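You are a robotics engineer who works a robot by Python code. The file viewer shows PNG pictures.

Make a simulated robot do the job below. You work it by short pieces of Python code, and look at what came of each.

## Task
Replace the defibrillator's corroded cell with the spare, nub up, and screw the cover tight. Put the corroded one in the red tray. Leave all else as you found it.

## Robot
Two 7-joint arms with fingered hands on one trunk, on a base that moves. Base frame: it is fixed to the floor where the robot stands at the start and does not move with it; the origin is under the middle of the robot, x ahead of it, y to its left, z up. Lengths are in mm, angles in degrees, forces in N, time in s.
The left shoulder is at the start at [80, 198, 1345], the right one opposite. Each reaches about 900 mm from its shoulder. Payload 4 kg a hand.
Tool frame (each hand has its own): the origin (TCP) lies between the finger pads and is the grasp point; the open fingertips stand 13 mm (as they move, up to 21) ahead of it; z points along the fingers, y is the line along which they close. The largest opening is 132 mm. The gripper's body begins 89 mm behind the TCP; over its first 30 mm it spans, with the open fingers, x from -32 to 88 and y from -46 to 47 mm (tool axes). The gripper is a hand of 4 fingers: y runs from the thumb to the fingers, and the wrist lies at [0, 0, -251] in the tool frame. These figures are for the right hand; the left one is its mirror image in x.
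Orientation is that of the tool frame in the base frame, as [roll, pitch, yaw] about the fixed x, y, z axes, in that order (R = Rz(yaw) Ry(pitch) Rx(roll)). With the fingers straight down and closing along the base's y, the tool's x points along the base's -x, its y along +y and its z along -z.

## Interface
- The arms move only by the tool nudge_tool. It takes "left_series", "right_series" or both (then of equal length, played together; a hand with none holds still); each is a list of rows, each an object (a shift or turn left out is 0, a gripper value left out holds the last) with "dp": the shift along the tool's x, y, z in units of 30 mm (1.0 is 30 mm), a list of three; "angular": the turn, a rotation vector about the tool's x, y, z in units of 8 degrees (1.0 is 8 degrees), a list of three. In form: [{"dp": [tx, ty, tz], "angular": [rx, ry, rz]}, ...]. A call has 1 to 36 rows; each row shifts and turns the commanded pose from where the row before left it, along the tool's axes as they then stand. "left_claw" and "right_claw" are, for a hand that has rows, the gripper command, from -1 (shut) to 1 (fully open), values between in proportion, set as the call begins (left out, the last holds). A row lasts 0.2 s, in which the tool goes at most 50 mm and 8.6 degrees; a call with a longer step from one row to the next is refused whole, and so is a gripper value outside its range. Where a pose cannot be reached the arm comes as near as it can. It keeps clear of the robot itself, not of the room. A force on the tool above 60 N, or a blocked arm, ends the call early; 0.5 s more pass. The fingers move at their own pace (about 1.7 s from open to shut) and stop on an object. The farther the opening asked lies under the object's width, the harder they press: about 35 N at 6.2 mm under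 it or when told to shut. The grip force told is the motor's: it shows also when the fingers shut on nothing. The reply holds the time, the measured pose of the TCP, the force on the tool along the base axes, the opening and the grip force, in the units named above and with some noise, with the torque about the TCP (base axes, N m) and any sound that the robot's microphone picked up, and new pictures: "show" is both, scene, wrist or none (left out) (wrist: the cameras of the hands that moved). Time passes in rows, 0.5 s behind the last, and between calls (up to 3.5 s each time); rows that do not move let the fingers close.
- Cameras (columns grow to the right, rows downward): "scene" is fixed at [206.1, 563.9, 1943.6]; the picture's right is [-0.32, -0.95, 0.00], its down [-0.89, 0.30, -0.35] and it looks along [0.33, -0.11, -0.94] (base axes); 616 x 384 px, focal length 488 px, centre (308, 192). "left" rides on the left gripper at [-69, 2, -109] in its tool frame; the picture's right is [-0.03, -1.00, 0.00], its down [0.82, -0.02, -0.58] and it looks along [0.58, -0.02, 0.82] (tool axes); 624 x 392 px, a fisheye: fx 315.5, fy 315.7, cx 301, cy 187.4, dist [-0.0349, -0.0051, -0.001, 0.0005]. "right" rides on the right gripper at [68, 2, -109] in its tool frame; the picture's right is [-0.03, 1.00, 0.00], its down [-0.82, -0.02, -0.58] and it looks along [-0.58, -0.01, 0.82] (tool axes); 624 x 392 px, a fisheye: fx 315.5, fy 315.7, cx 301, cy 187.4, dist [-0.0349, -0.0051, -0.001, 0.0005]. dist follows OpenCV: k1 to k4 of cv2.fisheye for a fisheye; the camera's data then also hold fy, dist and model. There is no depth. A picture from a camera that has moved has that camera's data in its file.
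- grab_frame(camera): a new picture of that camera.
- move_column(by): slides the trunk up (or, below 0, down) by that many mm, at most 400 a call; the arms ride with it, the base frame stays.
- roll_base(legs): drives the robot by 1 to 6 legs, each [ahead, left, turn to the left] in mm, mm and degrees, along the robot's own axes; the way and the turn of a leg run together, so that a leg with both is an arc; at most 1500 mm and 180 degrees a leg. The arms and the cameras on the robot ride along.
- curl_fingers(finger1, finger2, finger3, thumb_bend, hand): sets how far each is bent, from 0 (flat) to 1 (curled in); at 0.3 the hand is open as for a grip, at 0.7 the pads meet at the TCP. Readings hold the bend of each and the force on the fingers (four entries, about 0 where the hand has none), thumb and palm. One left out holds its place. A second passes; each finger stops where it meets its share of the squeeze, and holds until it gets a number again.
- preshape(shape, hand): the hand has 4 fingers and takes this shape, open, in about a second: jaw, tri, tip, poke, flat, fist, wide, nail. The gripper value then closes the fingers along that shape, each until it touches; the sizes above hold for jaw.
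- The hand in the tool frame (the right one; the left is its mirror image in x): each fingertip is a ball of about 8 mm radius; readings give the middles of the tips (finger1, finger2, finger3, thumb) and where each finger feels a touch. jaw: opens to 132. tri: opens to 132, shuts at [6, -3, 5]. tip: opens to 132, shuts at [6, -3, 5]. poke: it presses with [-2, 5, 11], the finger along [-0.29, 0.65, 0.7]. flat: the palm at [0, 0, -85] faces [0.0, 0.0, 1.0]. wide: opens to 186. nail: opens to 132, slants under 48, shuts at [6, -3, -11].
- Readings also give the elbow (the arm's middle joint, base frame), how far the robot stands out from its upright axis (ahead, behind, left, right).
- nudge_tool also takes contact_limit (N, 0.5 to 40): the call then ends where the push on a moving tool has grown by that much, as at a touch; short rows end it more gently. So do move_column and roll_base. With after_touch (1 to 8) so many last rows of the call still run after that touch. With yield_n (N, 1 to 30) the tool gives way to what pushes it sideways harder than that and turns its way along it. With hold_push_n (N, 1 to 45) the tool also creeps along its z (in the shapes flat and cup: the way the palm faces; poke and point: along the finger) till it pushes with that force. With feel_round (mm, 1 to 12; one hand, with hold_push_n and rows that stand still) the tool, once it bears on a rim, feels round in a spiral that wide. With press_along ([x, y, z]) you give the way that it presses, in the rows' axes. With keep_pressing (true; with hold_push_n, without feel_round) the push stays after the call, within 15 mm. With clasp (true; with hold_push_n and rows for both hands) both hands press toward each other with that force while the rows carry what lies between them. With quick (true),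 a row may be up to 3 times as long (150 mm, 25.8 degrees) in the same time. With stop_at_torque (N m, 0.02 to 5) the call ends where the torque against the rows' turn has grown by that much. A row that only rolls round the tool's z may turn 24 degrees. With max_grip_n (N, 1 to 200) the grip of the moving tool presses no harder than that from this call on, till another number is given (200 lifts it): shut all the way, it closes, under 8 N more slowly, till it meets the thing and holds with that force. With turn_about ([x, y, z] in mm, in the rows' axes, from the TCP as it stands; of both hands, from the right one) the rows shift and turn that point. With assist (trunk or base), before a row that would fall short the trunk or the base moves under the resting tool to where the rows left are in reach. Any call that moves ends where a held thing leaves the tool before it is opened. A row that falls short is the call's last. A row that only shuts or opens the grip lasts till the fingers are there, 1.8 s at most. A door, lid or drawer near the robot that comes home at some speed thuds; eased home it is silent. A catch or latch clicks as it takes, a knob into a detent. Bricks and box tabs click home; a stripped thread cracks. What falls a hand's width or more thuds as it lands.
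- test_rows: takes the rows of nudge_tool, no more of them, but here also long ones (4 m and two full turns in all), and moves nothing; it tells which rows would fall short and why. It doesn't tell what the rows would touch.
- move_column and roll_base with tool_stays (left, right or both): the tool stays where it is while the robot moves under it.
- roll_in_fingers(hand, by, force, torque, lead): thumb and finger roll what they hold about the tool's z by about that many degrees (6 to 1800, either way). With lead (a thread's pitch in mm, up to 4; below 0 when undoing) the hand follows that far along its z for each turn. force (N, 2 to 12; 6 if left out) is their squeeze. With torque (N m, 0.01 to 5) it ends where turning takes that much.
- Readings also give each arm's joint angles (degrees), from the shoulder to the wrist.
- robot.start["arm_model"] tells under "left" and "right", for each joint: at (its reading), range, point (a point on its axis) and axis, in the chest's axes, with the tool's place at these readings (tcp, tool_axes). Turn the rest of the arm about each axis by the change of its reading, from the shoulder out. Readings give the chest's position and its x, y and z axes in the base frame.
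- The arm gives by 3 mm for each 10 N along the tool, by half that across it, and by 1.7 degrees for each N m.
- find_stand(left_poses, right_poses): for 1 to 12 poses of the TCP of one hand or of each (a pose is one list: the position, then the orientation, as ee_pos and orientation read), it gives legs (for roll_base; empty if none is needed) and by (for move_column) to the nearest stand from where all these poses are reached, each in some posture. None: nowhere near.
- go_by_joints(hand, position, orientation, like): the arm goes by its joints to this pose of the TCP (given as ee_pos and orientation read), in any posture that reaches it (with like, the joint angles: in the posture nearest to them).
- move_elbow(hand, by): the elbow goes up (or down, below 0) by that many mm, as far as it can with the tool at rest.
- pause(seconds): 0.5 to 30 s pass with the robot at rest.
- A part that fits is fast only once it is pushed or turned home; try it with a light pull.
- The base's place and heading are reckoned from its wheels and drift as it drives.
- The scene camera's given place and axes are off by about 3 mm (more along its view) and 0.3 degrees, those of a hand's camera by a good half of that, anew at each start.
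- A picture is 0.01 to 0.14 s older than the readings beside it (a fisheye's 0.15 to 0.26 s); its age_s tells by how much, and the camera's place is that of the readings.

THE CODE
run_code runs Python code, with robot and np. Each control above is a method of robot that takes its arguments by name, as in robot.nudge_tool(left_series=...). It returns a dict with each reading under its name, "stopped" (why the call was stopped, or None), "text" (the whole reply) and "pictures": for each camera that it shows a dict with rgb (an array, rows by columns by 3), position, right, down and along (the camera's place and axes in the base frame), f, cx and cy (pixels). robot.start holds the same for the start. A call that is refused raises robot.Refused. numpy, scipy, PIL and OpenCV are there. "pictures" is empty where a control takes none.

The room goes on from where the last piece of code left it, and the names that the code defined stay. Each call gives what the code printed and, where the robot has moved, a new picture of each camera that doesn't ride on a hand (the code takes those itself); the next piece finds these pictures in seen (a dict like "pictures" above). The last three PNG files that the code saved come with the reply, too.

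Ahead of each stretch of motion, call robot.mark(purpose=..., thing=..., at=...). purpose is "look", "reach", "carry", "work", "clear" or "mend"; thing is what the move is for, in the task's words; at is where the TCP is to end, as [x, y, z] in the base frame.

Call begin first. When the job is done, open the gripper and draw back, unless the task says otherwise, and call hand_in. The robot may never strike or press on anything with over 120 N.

Request:
begin()

```text
The code runs in /workdir/runs/start0.
t: 0.0
left_ee_pos: [172.4, 474.4, 993.6]
left_orientation: [-180.0, -0.1, 180.0]
left_contact_force: [-0.9, 0.0, -1.3]
left_moment: [-0.03, 0.0, -0.01]
left_opening: 132.1
left_finger_force: 0.1
left_shape: jaw
left_bend: [0.3, 0.3, 0.3, 0.3]
left_finger forces: [0.1, 0.0, 0.0, 0.1, 0.0, 0.0]
left_fingertips: [[-17.7, 74.3, 4.8], [18.3, 74.4, 5.0], [18.6, -73.7, 4.9], [-18.2, -74.2, 4.2]]
left_joint angles: [71.6, -51.0, 90.6, 78.4, 105.8, 163.9, 124.2]
left_elbow: [80.2, 201.9, 1131.2]
right_ee_pos: [317.9, 7.0, 993.8]
right_orientation: [-179.9, 0.0, -180.0]
right_contact_force: [0.1, -0.2, 0.8]
right_moment: [-0.03, 0.02, -0.01]
right_opening: 131.9
right_finger_force: 0.0
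right_shape: jaw
right_bend: [0.3, 0.3, 0.3, 0.3]
right_finger forces: [0.1, 0.0, 0.1, 0.0, 0.0, 0.0]
right_fingertips: [[18.2, 73.2, 4.6], [-18.2, 74.1, 5.5], [-18.0, -74.3, 4.3], [17.5, -74.0, 4.2]]
right_joint angles: [-40.7, -44.7, 90.1, 72.7, 105.8, 163.9, 56.6]
right_elbow: [97.2, -181.2, 1134.9]
trunk travel left (down, up): [-754.0, 86.0]
robot x, y, heading: [-2.3, -3.1, 0.1]
stands out: [377.0, 275.0, 557.0, 358.0]
chest position: [1.0, 0.7, 1344.3]
chest axes: [[1.0, 0.0, -0.0006], [0.0, 1.0, -0.0007], [0.0006, 0.0007, 1.0]]
at 0 s; pictures: scene
```

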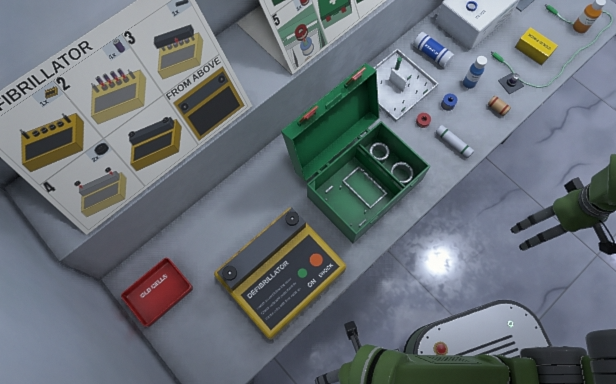

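```python
import numpy as np, cv2
from PIL import Image
print({k:(v if k not in('pictures','text','arm_model') else '...') for k,v in robot.start.items()})
print(robot.start['arm_model'])
p=robot.start['pictures']['scene']
print({k:v for k,v in p.items() if k!='rgb'})
im=Image.fromarray(p['rgb']); im.resize((1848,1152),Image.LANCZOS).save('s.png')
for c in('left','right'):
    r=robot.grab_frame(camera=c)
    q=r['pictures'][c]
    print({k:v for k,v in q.items() if k!='rgb'})
    Image.fromarray(q['rgb']).resize((1248,784),Image.LANCZOS).save(c+'.png')
```

```text
{'stopped': None, 'text': '...', 't': 0.0, 'left_ee_pos': [172.4, 474.4, 993.6], 'left_orientation': [-180.0, -0.1, 180.0], 'left_contact_force': [-0.9, 0.0, -1.3], 'left_moment': [-0.03, 0.0, -0.01], 'left_opening': 132.1, 'left_finger_force': 0.1, 'left_shape': 'jaw', 'left_bend': [0.3, 0.3, 0.3, 0.3], 'left_finger forces': [0.1, 0.0, 0.0, 0.1, 0.0, 0.0], 'left_fingertips': [[-17.7, 74.3, 4.8], [18.3, 74.4, 5.0], [18.6, -73.7, 4.9], [-18.2, -74.2, 4.2]], 'left_joint angles': [71.6, -51.0, 90.6, 78.4, 105.8, 163.9, 124.2], 'left_elbow': [80.2, 201.9, 1131.2], 'right_ee_pos': [317.9, 7.0, 993.8], 'right_orientation': [-179.9, 0.0, -180.0], 'right_contact_force': [0.1, -0.2, 0.8], 'right_moment': [-0.03, 0.02, -0.01], 'right_opening': 131.9, 'right_finger_force': 0.0, 'right_shape': 'jaw', 'right_bend': [0.3, 0.3, 0.3, 0.3], 'right_finger forces': [0.1, 0.0, 0.1, 0.0, 0.0, 0.0], 'right_fingertips': [[18.2, 73.2, 4.6], [-18.2, 74.1, 5.5], [-18.0, -74.3, 4.3], [17.5, -74.0, 4.2]], 'right_joint angles': [-40.7, -44.7, 90.1, 72.7, 105.8, 163.9, 56.6], 'right_elbow': [97.2, -181.2, 1134.9], 'trunk travel left (down, up)': [-754.0, 86.0], 'robot x, y, heading': [-2.3, -3.1, 0.1], 'stands out': [377.0, 275.0, 557.0,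 358.0], 'chest position': [1.0, 0.7, 1344.3], 'chest axes': [[1.0, 0.0, -0.0006], [0.0, 1.0, -0.0007], [0.0006, 0.0007, 1.0]], 'pictures': '...', 'arm_model': '...'}
{'left': {'at': [71.62, -50.95, 90.62, 78.38, 105.82, 163.86, 124.2], 'range': [[-107.0, 107.0], [-66.0, 124.0], [-26.0, 95.0], [2.0, 147.0], [-164.0, 164.0], [-164.0, 164.0], [-172.0, 172.0]], 'point': [[79.1, 196.5, 100.4], [79.2, 196.6, 0.3], [38.1, 72.9, -105.6], [80.7, 201.0, -211.7], [113.2, 298.8, -197.6], [170.9, 472.5, -99.9], [171.0, 472.6, -169.9]], 'axis': [[-0.0006, -0.0007, 1.0], [0.949, -0.3154, 0.0004], [0.949, -0.3154, 0.0004], [0.949, -0.3154, 0.0004], [-0.278, -0.8372, -0.4709], [-0.4871, -0.7165, 0.4994], [-0.0006, -0.0007, 1.0]], 'slides': [False, False, False, False, False, False, False], 'tcp': [171.1, 472.7, -351.2], 'tool_axes': [[-1.0, 0.0001, -0.0006], [0.0001, 1.0, 0.0007], [0.0006, 0.0007, -1.0]]}, 'right': {'at': [-40.73, -44.75, 90.13, 72.68, 105.83, 163.87, 56.56], 'range': [[-107.0, 107.0], [-66.0, 124.0], [-26.0, 95.0], [2.0, 147.0], [-164.0, 164.0], [-164.0, 164.0], [-172.0, 172.0]], 'point': [[79.1, -198.6, 100.1], [79.2, -198.5, 0.0], [-10.4, -275.5, -119.3], [99.5, -181.0, -211.5], [177.6, -113.7, -197.3], [316.3, 5.7, -99.5], [316.3, 5.7, -169.5]], 'axis': [[0.0006, 0.0007, -1.0], [0.6524, -0.7578, -0.0001], [0.6524, -0.7578, -0.0001], [0.6524, -0.7578, -0.0001], [0.6685, 0.5754, 0.4712], [0.4777, 0.723, -0.4991], [0.0008, 0.001, -1.0]], 'slides': [False, False, False, False, False, False, False], 'tcp': [316.5, 5.9, -350.9], 'tool_axes': [[-1.0, 0.0001, -0.0008], [0.0001, 1.0, 0.001], [0.0008, 0.001, -1.0]]}}
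{'position': array([ 206.1,  563.9, 1943.6]), 'right': array([-0.316 , -0.9488,  0.    ]), 'down': array([-0.8892,  0.2961, -0.3487]), 'along': array([ 0.3309, -0.1102, -0.9372]), 'f': 488.4, 'cx': 308.0, 'cy': 192.0, 'age_s': 0.047}
{'position': array([ 241.7,  475.7, 1101.2]), 'right': array([ 2.320e-02, -9.998e-01, -2.000e-04]), 'down': array([-0.8155, -0.0191,  0.5784]), 'along': array([-0.5782, -0.0133, -0.8157]), 'f': 315.5, 'cx': 301.0, 'cy': 187.4, 'fy': 315.7, 'dist': array([-0.0349, -0.0051, -0.001 ,  0.0005]), 'model': 'fisheye', 'age_s': 0.236}
{'position': array([ 249.5,    8.6, 1102.4]), 'right': array([ 0.0245,  0.9997, -0.    ]), 'down': array([ 0.8159, -0.0199,  0.5778]), 'along': array([ 0.5776, -0.0142, -0.8162]), 'f': 315.5, 'cx': 301.0, 'cy': 187.4, 'fy': 315.7, 'dist': array([-0.0349, -0.0051, -0.001 ,  0.0005]), 'model': 'fisheye', 'age_s': 0.211}
at 0 s; pictures: s.png, left.png, right.png
```

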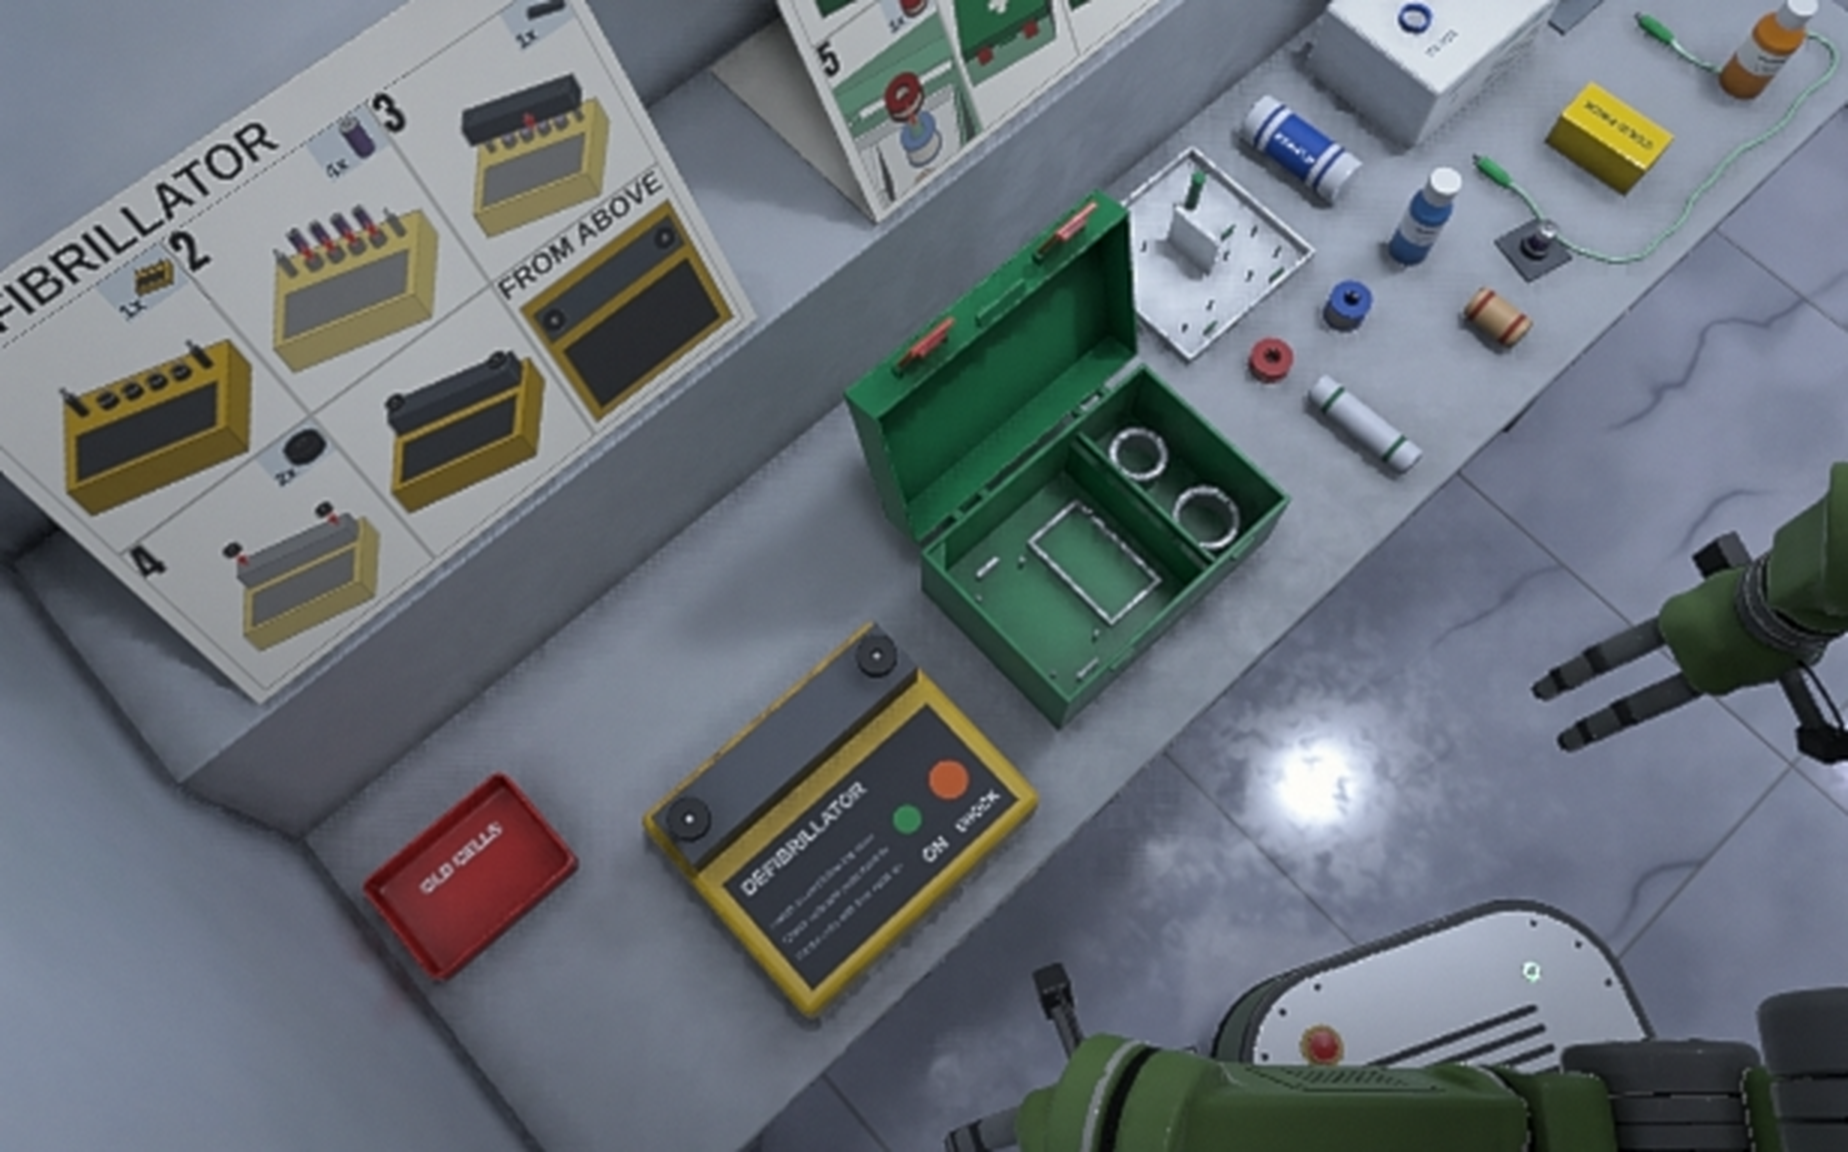

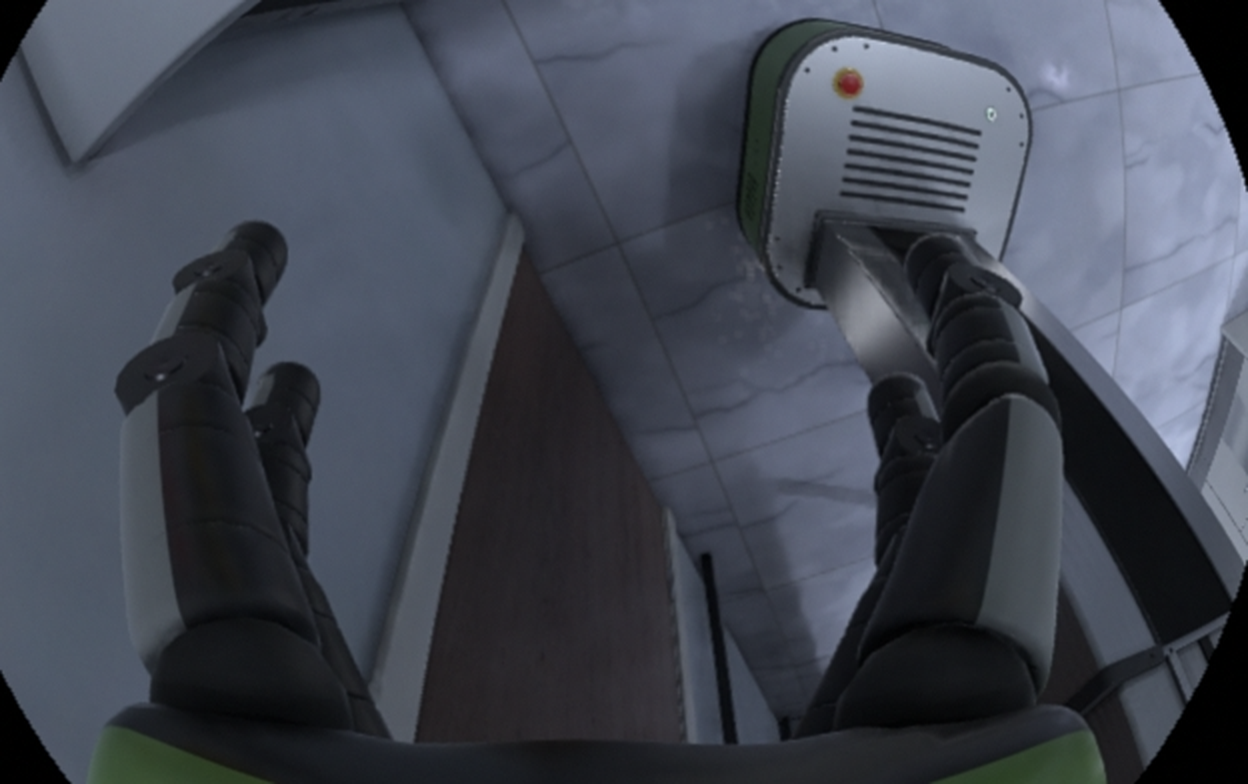

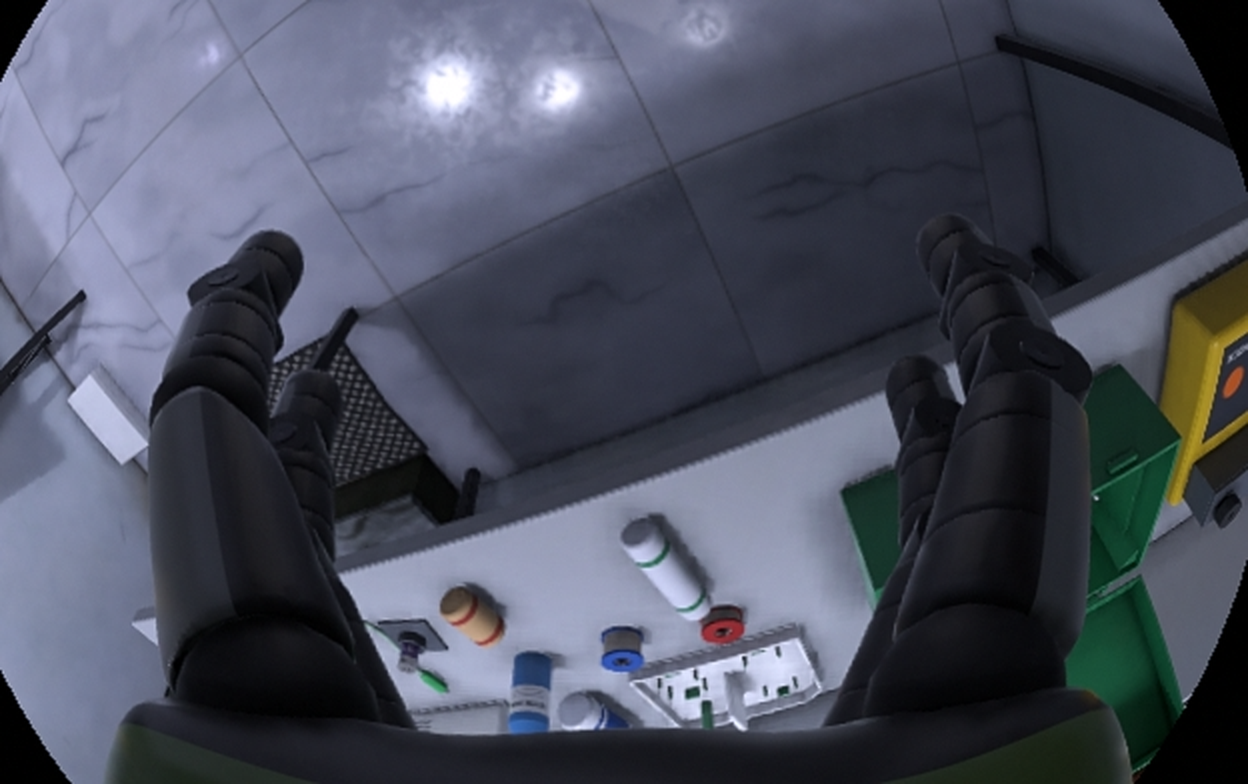

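```python
def avg(cam,n=8):
    fr=[robot.grab_frame(camera=cam)['pictures'][cam] for _ in range(n)]
    q=dict(fr[-1]); q['rgb']=np.mean([f['rgb'].astype(float) for f in fr],0).round().astype(np.uint8); return q
def crop(p,box,name,s=6,gain=1.0):
    a=p['rgb'] if isinstance(p,dict) else p
    a=np.clip(a.astype(float)*gain,0,255).astype(np.uint8)
    im=Image.fromarray(a).crop(box); im=im.resize((int(im.width*s),int(im.height*s)),Image.BICUBIC); im.save(name)
S0=avg('scene',12)
crop(S0,(0,0,260,240),'a.png',6,1.3)
crop(S0,(200,190,360,350),'b.png',8,1.3)
crop(S0,(416,0,616,160),'c.png',8,1.2)
print(robot.grab_frame(camera='scene')['text'])
```

```text
taken
at 0 s; pictures: a.png, b.png, c.png
```

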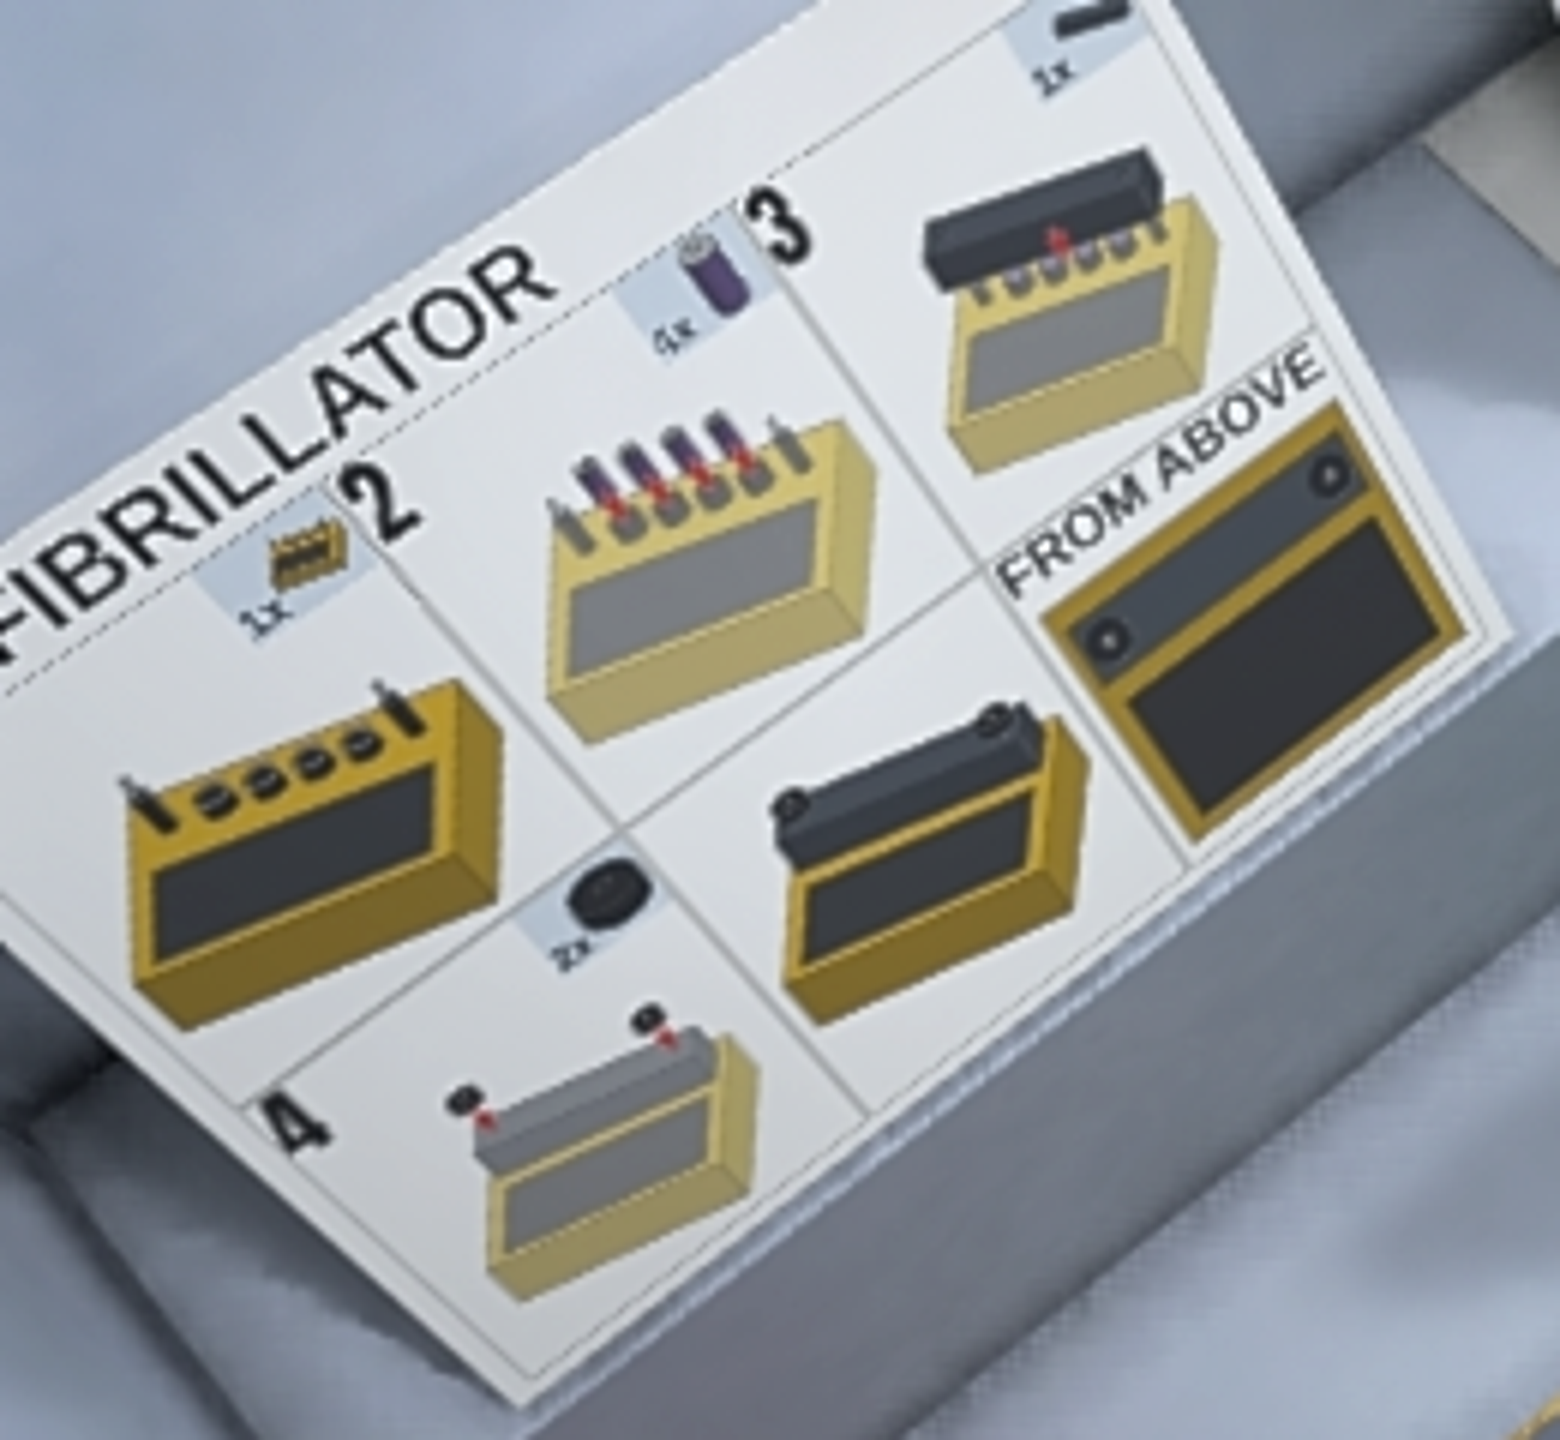

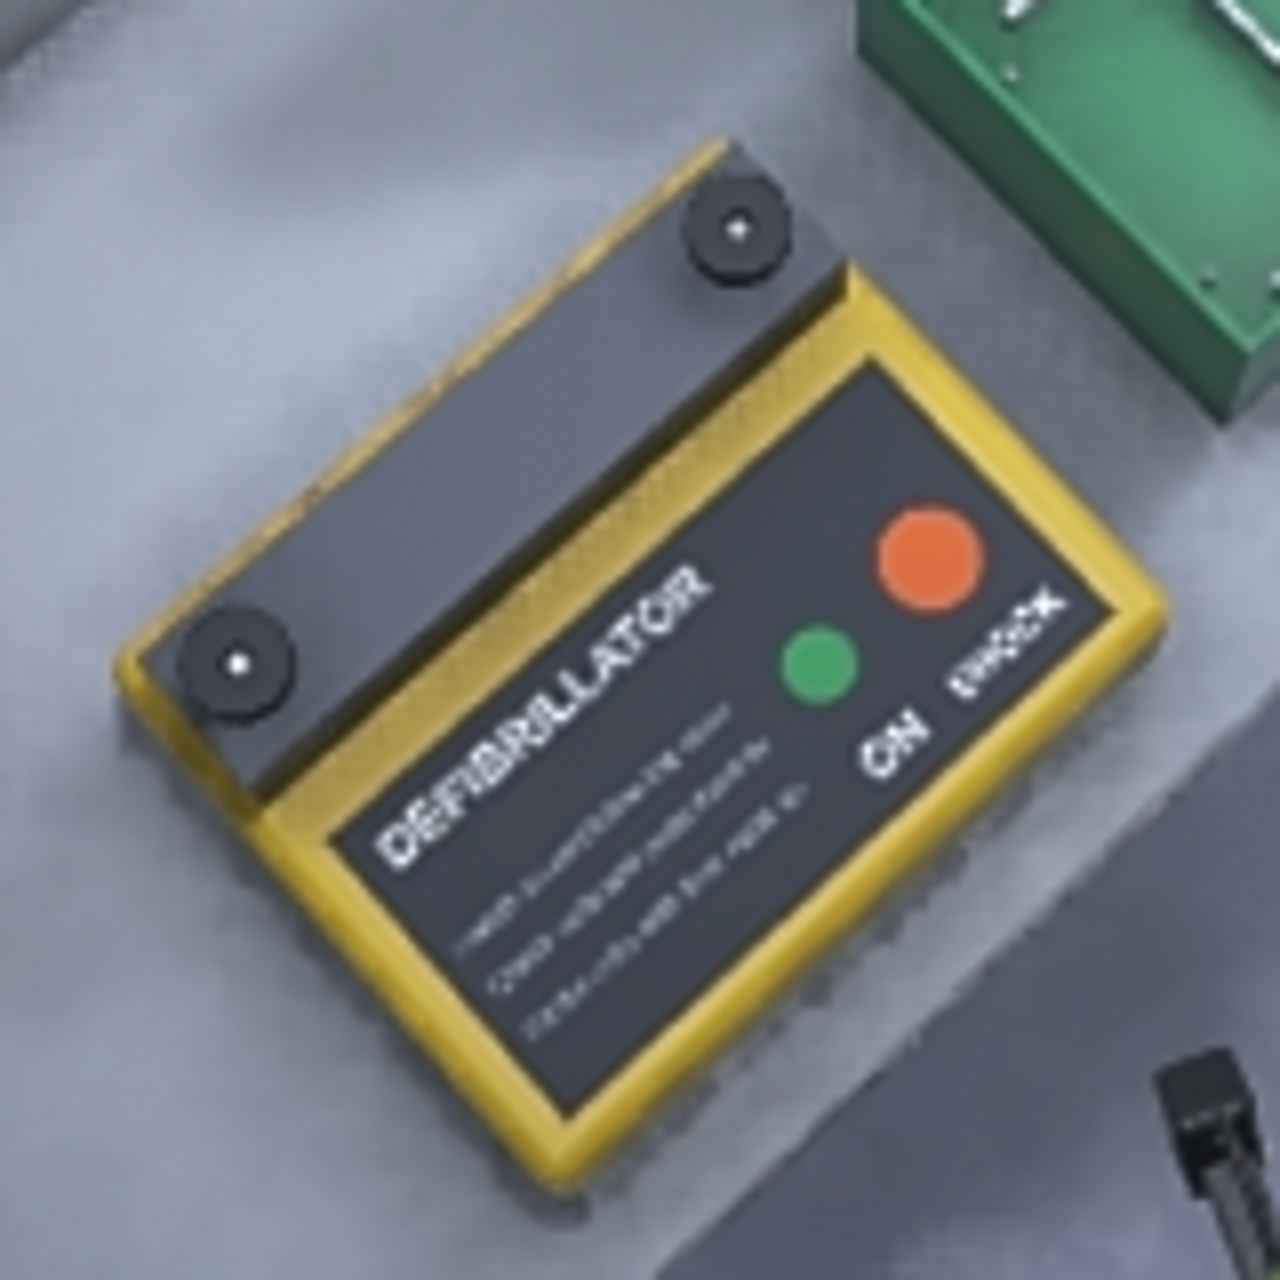

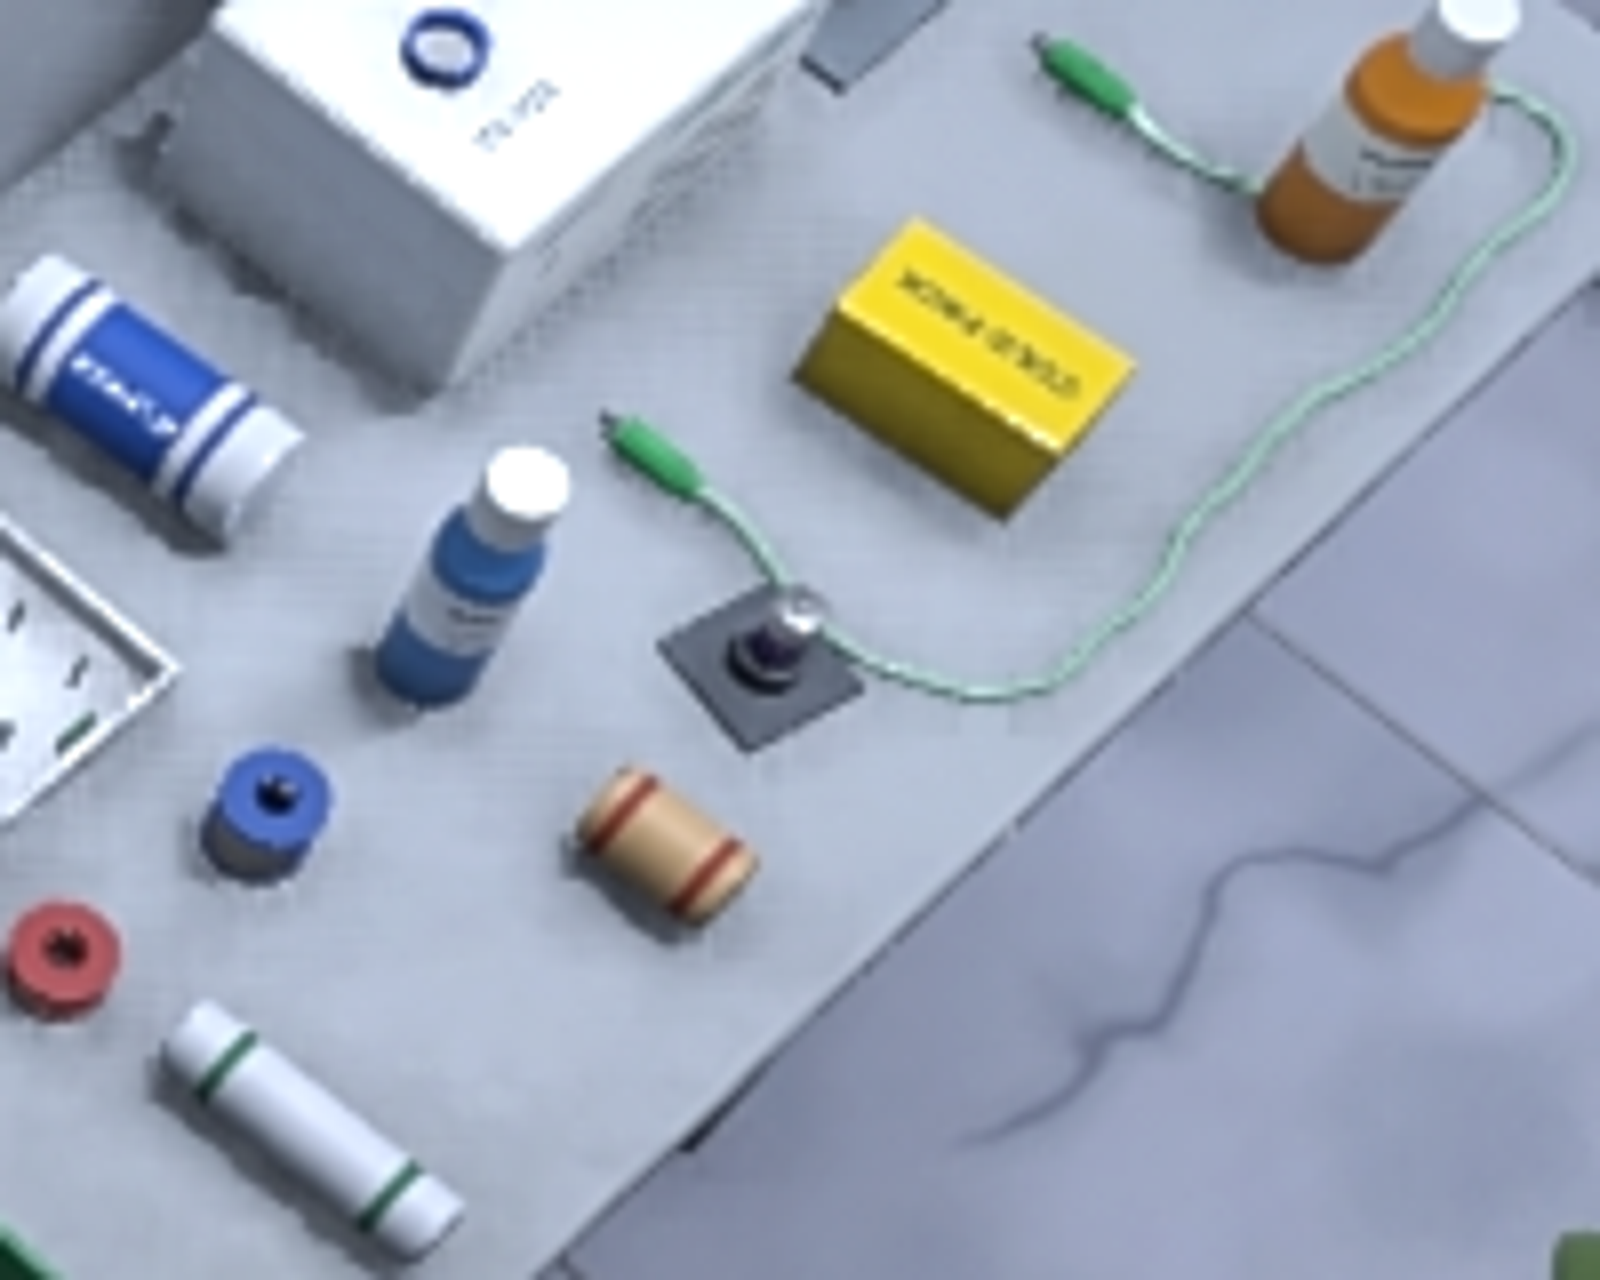

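```python
from scipy.spatial.transform import Rotation as Rot
def ray(p,u,v):
    if p.get('model')=='fisheye':
        x=(u-p['cx'])/p['f']; y=(v-p['cy'])/p['fy']; td=np.hypot(x,y); k=p['dist']; t=td
        for _ in range(20):
            t-= (t*(1+k[0]*t**2+k[1]*t**4+k[2]*t**6+k[3]*t**8)-td)/(1+3*k[0]*t**2+5*k[1]*t**4+7*k[2]*t**6+9*k[3]*t**8)
        s=np.sin(t)/max(td,1e-9); d=np.array([x*s,y*s,np.cos(t)])
    else:
        d=np.array([(u-p['cx'])/p['f'],(v-p['cy'])/p['f'],1.0])
    w=d[0]*np.array(p['right'])+d[1]*np.array(p['down'])+d[2]*np.array(p['along'])
    return np.array(p['position'],float),w/np.linalg.norm(w)
def proj(p,P):
    d=np.array(P,float)-p['position']; x,y,z=d@p['right'],d@p['down'],d@p['along']
    if p.get('model')=='fisheye':
        r=np.hypot(x,y); t=np.arctan2(r,z); k=p['dist']; td=t*(1+k[0]*t**2+k[1]*t**4+k[2]*t**6+k[3]*t**8)
        return np.array([p['cx']+p['f']*td*x/max(r,1e-9),p['cy']+p['fy']*td*y/max(r,1e-9)])
    return np.array([p['cx']+p['f']*x/z,p['cy']+p['f']*y/z])
def onz(p,u,v,z):
    o,d=ray(p,u,v); return o+d*(z-o[2])/d[2]
def tri(*obs):
    A=np.zeros((3,3));b=np.zeros(3);rs=[ray(*o) for o in obs]
    for o,d in rs:
        M=np.eye(3)-np.outer(d,d);A+=M;b+=M@o
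    P=np.linalg.solve(A,b)
    return P.round(1),[round(float(np.linalg.norm(np.cross(P-o,d))),1) for o,d in rs]
np.set_printoptions(suppress=True,precision=2,linewidth=160)
R0=avg('right',12)
crop(R0,(170,290,270,370),'a.png',12,1.5)
crop(R0,(524,120,624,300),'b.png',7,1.8)
crop(R0,(280,240,420,370),'c.png',9,1.3)
```

```text
at 0 s; pictures: a.png, b.png, c.png
```

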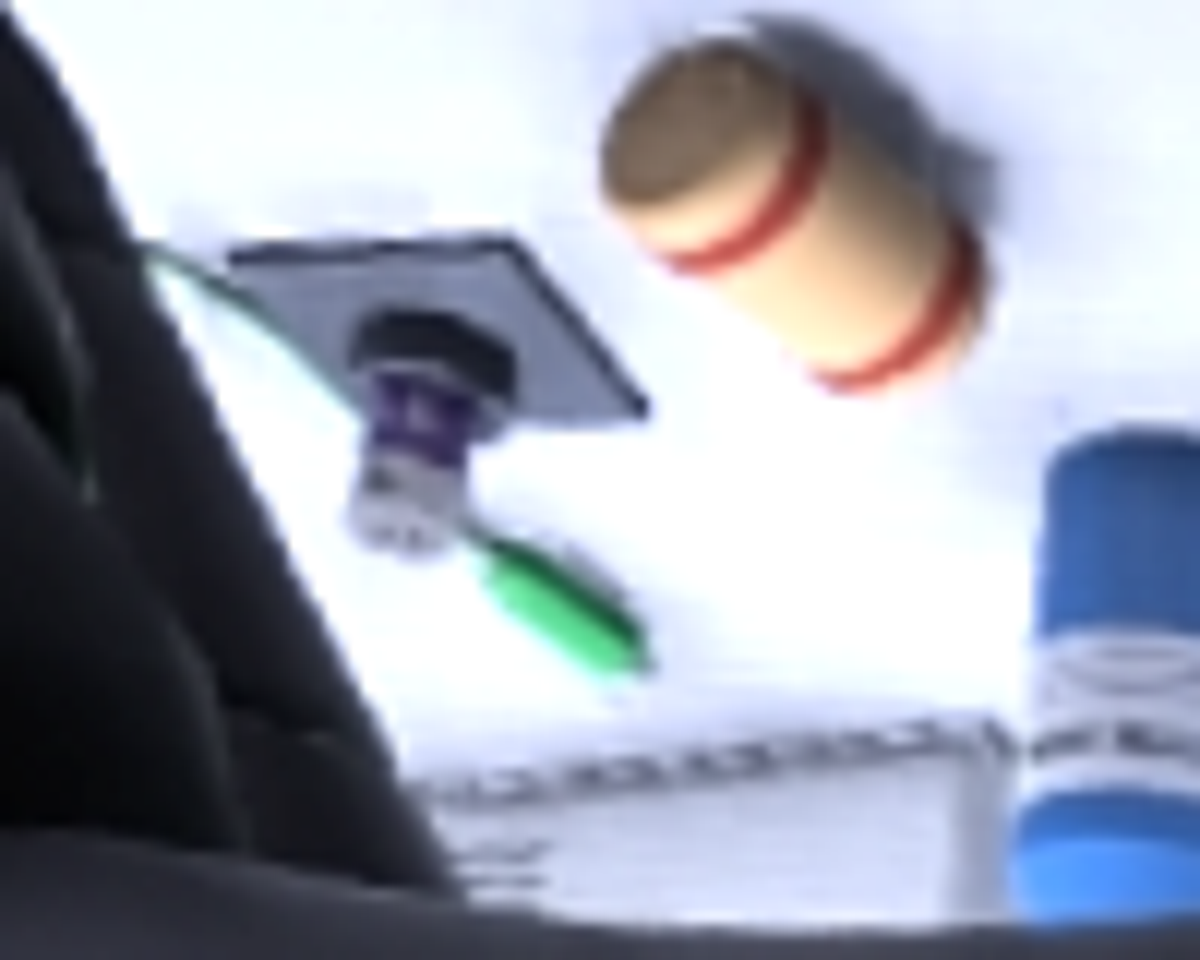

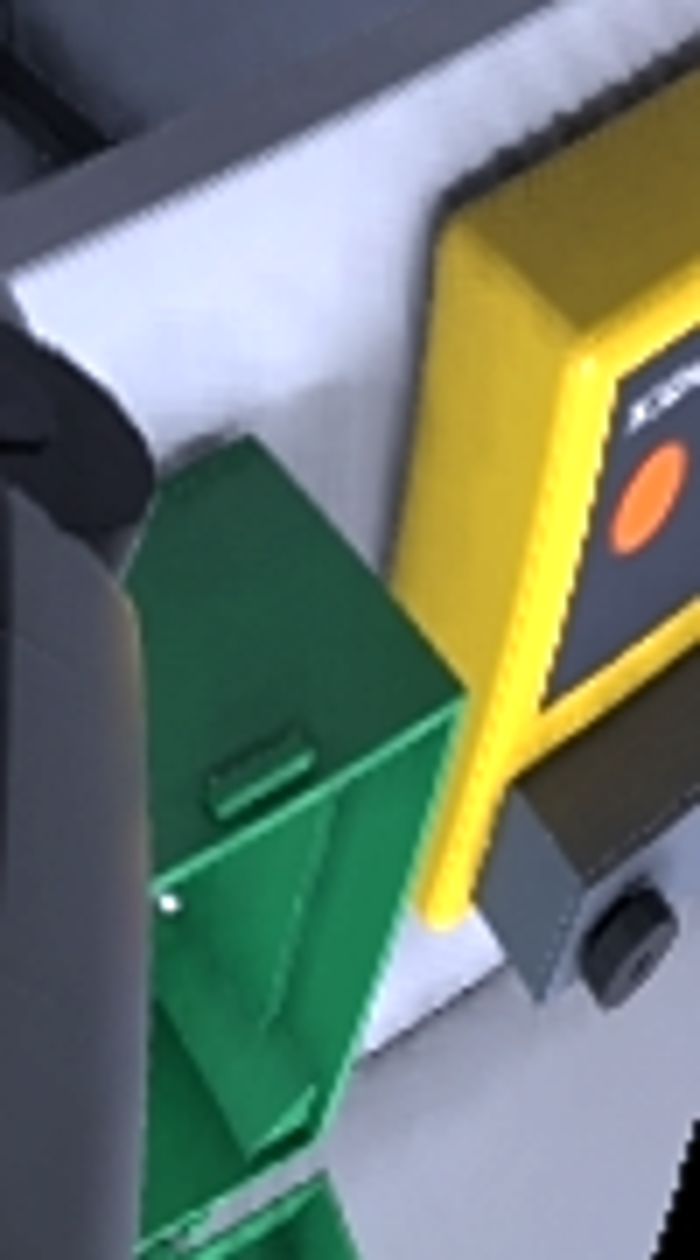

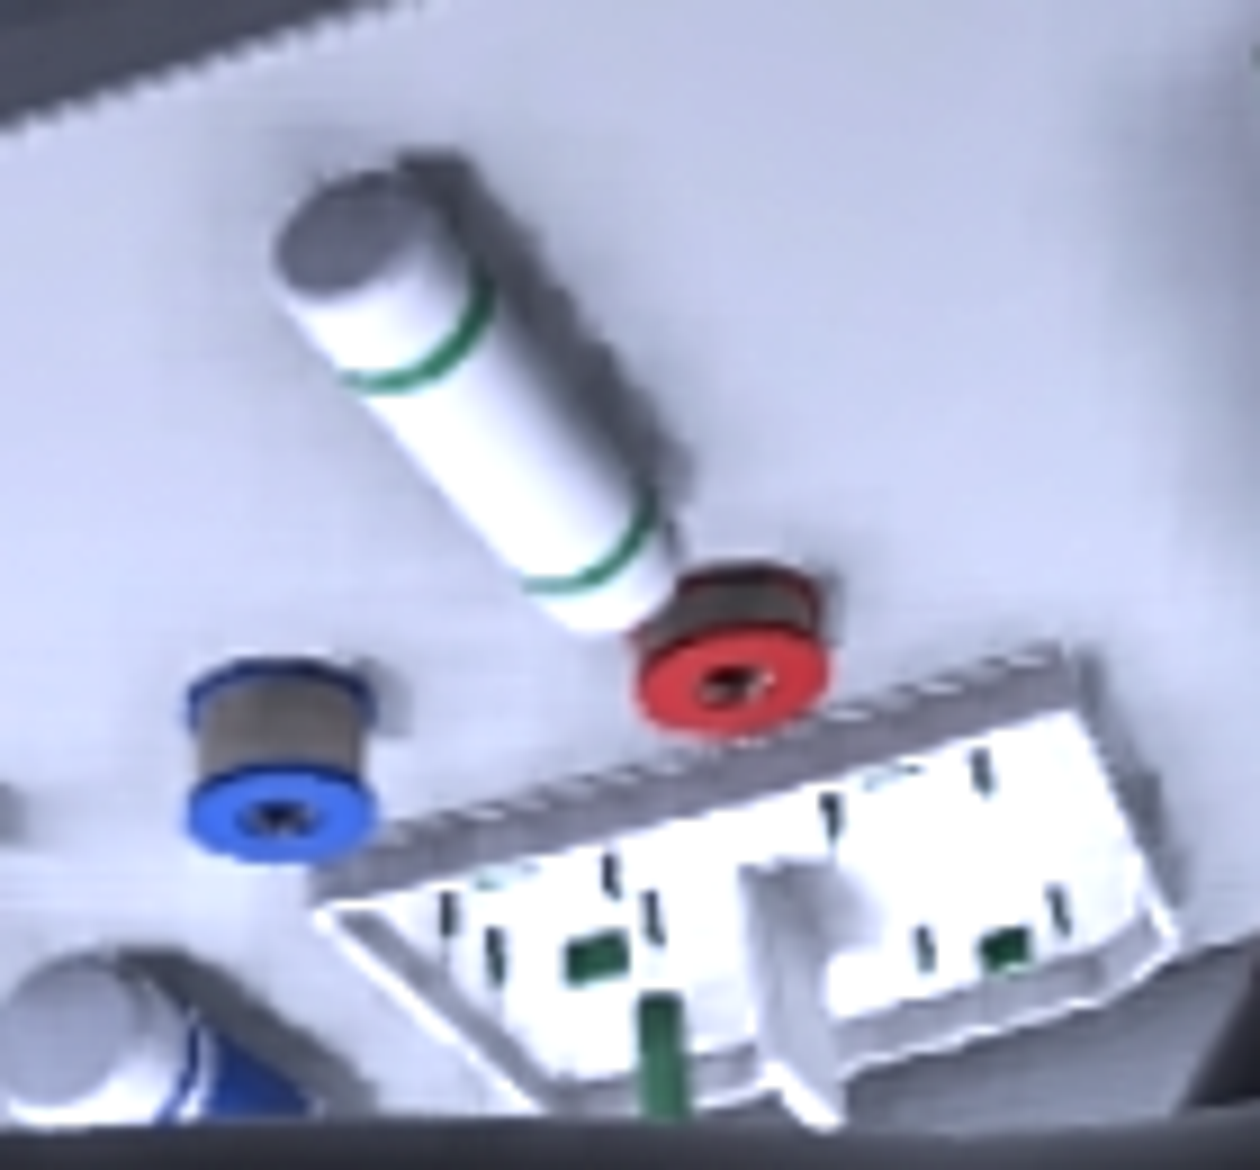

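```python
def c(box,s,X,Y): return (box[0]+X/s,box[1]+Y/s)
Sb=lambda X,Y:(S0,*c((200,190),8,X,Y)); Sc=lambda X,Y:(S0,*c((416,0),8,X,Y))
Ra=lambda X,Y:(R0,*c((170,290),12,X,Y)); Rb=lambda X,Y:(R0,*c((524,120),7,X,Y)); Rc=lambda X,Y:(R0,*c((280,240),9,X,Y))
print('spare top',tri(Sc(802,610),Ra(405,525)))
print('plate c1',tri(Sc(750,750),Ra(512,243)))
print('plate c2',tri(Sc(865,688),Ra(228,262)))
print('plate c3',tri(Sc(657,645),Ra(650,412)))
print('plug tip',tri(Sc(603,415),Ra(655,668)))
print('blue',tri(Sc(276,795),Rc(280,817)))
print('red',tri(Sc(65,950),Rc(733,685)))
print('nutR',tri(Sb(738,229),Rb(643,958)))
print('orange',tri(Sb(931,558),Rb(648,497)))
print('cover fr top',tri(Sb(850,262),Rb(585,885)))
print('cover br top',tri(Sb(732,140),Rb(541,1003)))
print('cover fr bot',tri(Sb(848,296),Rb(512,780)))
print('panel fr',tri(Sb(1120,610),Rb(618,380)))
print('panel br',tri(Sb(870,355),Rb(541,712)))
print('greenbox corner bot',tri(Sb(1225,428),Rb(248,433)))
print('greenbox corner top',tri(Sb(1250,348),Rb(466,692)))
```

```text
spare top (array([ 719.6, -170.9,  863.2]), [3.9, 3.9])
plate c1 (array([ 692.2, -153.2,  829.7]), [3.8, 3.8])
plate c2 (array([ 701.3, -199.1,  831.2]), [3.6, 3.6])
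plate c3 (array([ 738.2, -142.6,  830. ]), [3.2, 3.2])
plug tip (array([ 824. , -161.6,  834.2]), [4.3, 4.3])
blue (array([715. ,  11.5, 852. ]), [2.8, 2.8])
red (array([688.9,  92.8, 842.6]), [2.1, 2.1])
nutR (array([511.6, 497.9, 940.7]), [1.4, 1.4])
orange (array([422.2, 472.4, 885.2]), [0.9, 0.9])
cover fr top (array([498.8, 470.5, 923.6]), [0.9, 0.9])
cover br top (array([541.1, 490.8, 924.4]), [1.9, 1.9])
cover fr bot (array([499.4, 471. , 887.9]), [1.3, 1.3])
panel fr (array([392.2, 428.1, 885.9]), [0.9, 0.9])
panel br (array([481.4, 470.5, 885.9]), [1.6, 1.6])
greenbox corner bot (array([443.3, 373.4, 828.8]), [0.8, 0.8])
greenbox corner top (array([443.8, 373.8, 912.5]), [1.4, 1.4])
at 0 s; pictures: none, as the robot has not moved
```

```python
for n,(X,Y,z) in dict(nutL=(239,664,939),nutR=(738,229,939),cfl=(250,787,924),cfr=(850,262,924),cbr=(732,140,924),cbl=(135,660,924),pfl=(567,1120,886),pfr=(1120,610,886),pbl=(328,840,886),pbr=(870,355,886)).items():
    print(n,onz(*Sb(X,Y),z))
for n,(u,v,z) in dict(tray1=(500/3,772/3,850),tray2=(580/3,865/3,850),tray3=(440/3,982/3,850),tray4=(362/3,888/3,850),edge1=(745/3,1150/3,828),edge2=(1840/3,120/3,828),back1=(303/3,838/3,828),back2=(850/3,400/3,828),wall=(535/3,1150/3,828),lidtop1=(845/3,390/3,1050)).items():
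    print(n,onz(S0,u,v,z))
def ortho(p,z,x0,x1,y0,y1,s,name,gain=1.2,grid=100):
    xs=np.arange(x1,x0,-1/s); ys=np.arange(y1,y0,-1/s)
    X,Y=np.meshgrid(xs,ys,indexing='ij'); d=np.stack([X,Y,np.full_like(X,z)],-1)-p['position']
    x,y,zz=d@p['right'],d@p['down'],d@p['along']
    if p.get('model')=='fisheye':
        r=np.hypot(x,y); t=np.arctan2(r,zz); k=p['dist']; td=t*(1+k[0]*t**2+k[1]*t**4+k[2]*t**6+k[3]*t**8)
        u=p['cx']+p['f']*td*x/r; v=p['cy']+p['fy']*td*y/r
    else: u=p['cx']+p['f']*x/zz; v=p['cy']+p['f']*y/zz
    im=cv2.remap(p['rgb'],(u-.5).astype(np.float32),(v-.5).astype(np.float32),cv2.INTER_CUBIC)
    im=np.clip(im*float(gain),0,255).astype(np.uint8)
    for gx in np.arange(np.ceil(x0/grid)*grid,x1,grid):
        r=int((x1-gx)*s); im[r:r+1,::3]=(255,255,0); cv2.putText(im,'%d'%gx,(2,r-2),0,.45,(255,255,0),1)
    for gy in np.arange(np.ceil(y0/grid)*grid,y1,grid):
        cc=int((y1-gy)*s); im[::3,cc:cc+1]=(255,255,0); cv2.putText(im,'%d'%gy,(cc+2,12),0,.45,(255,255,0),1)
    if name: Image.fromarray(im).save(name)
    return im
_=ortho(S0,828,0,1100,-500,1200,1,'a.png')
```

```text
nutL [442.33 655.45 939.  ]
nutR [513.52 497.23 939.  ]
cfl [413.96 662.54 924.  ]
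cfr [499.54 470.19 924.  ]
cbr [543.03 489.98 924.  ]
cbl [455.49 682.43 924.  ]
pfl [311.96 610.45 886.  ]
pfr [393.02 427.88 886.  ]
pbl [401.48 650.12 886.  ]
pbr [482.96 469.92 886.  ]
tray1 [543.34 790.63 850.  ]
tray2 [455.81 749.75 850.  ]
tray3 [405.91 865.66 850.  ]
tray4 [490.2  906.41 850.  ]
edge1 [228.08 690.35 828.  ]
edge2 [ 758.17 -507.05  828.  ]
back1 [547.44 948.82 828.  ]
back2 [771.39 441.98 828.  ]
wall [275.13 831.63 828.  ]
lidtop1 [ 667.26  467.2  1050.  ]
at 0 s; pictures: a.png
```

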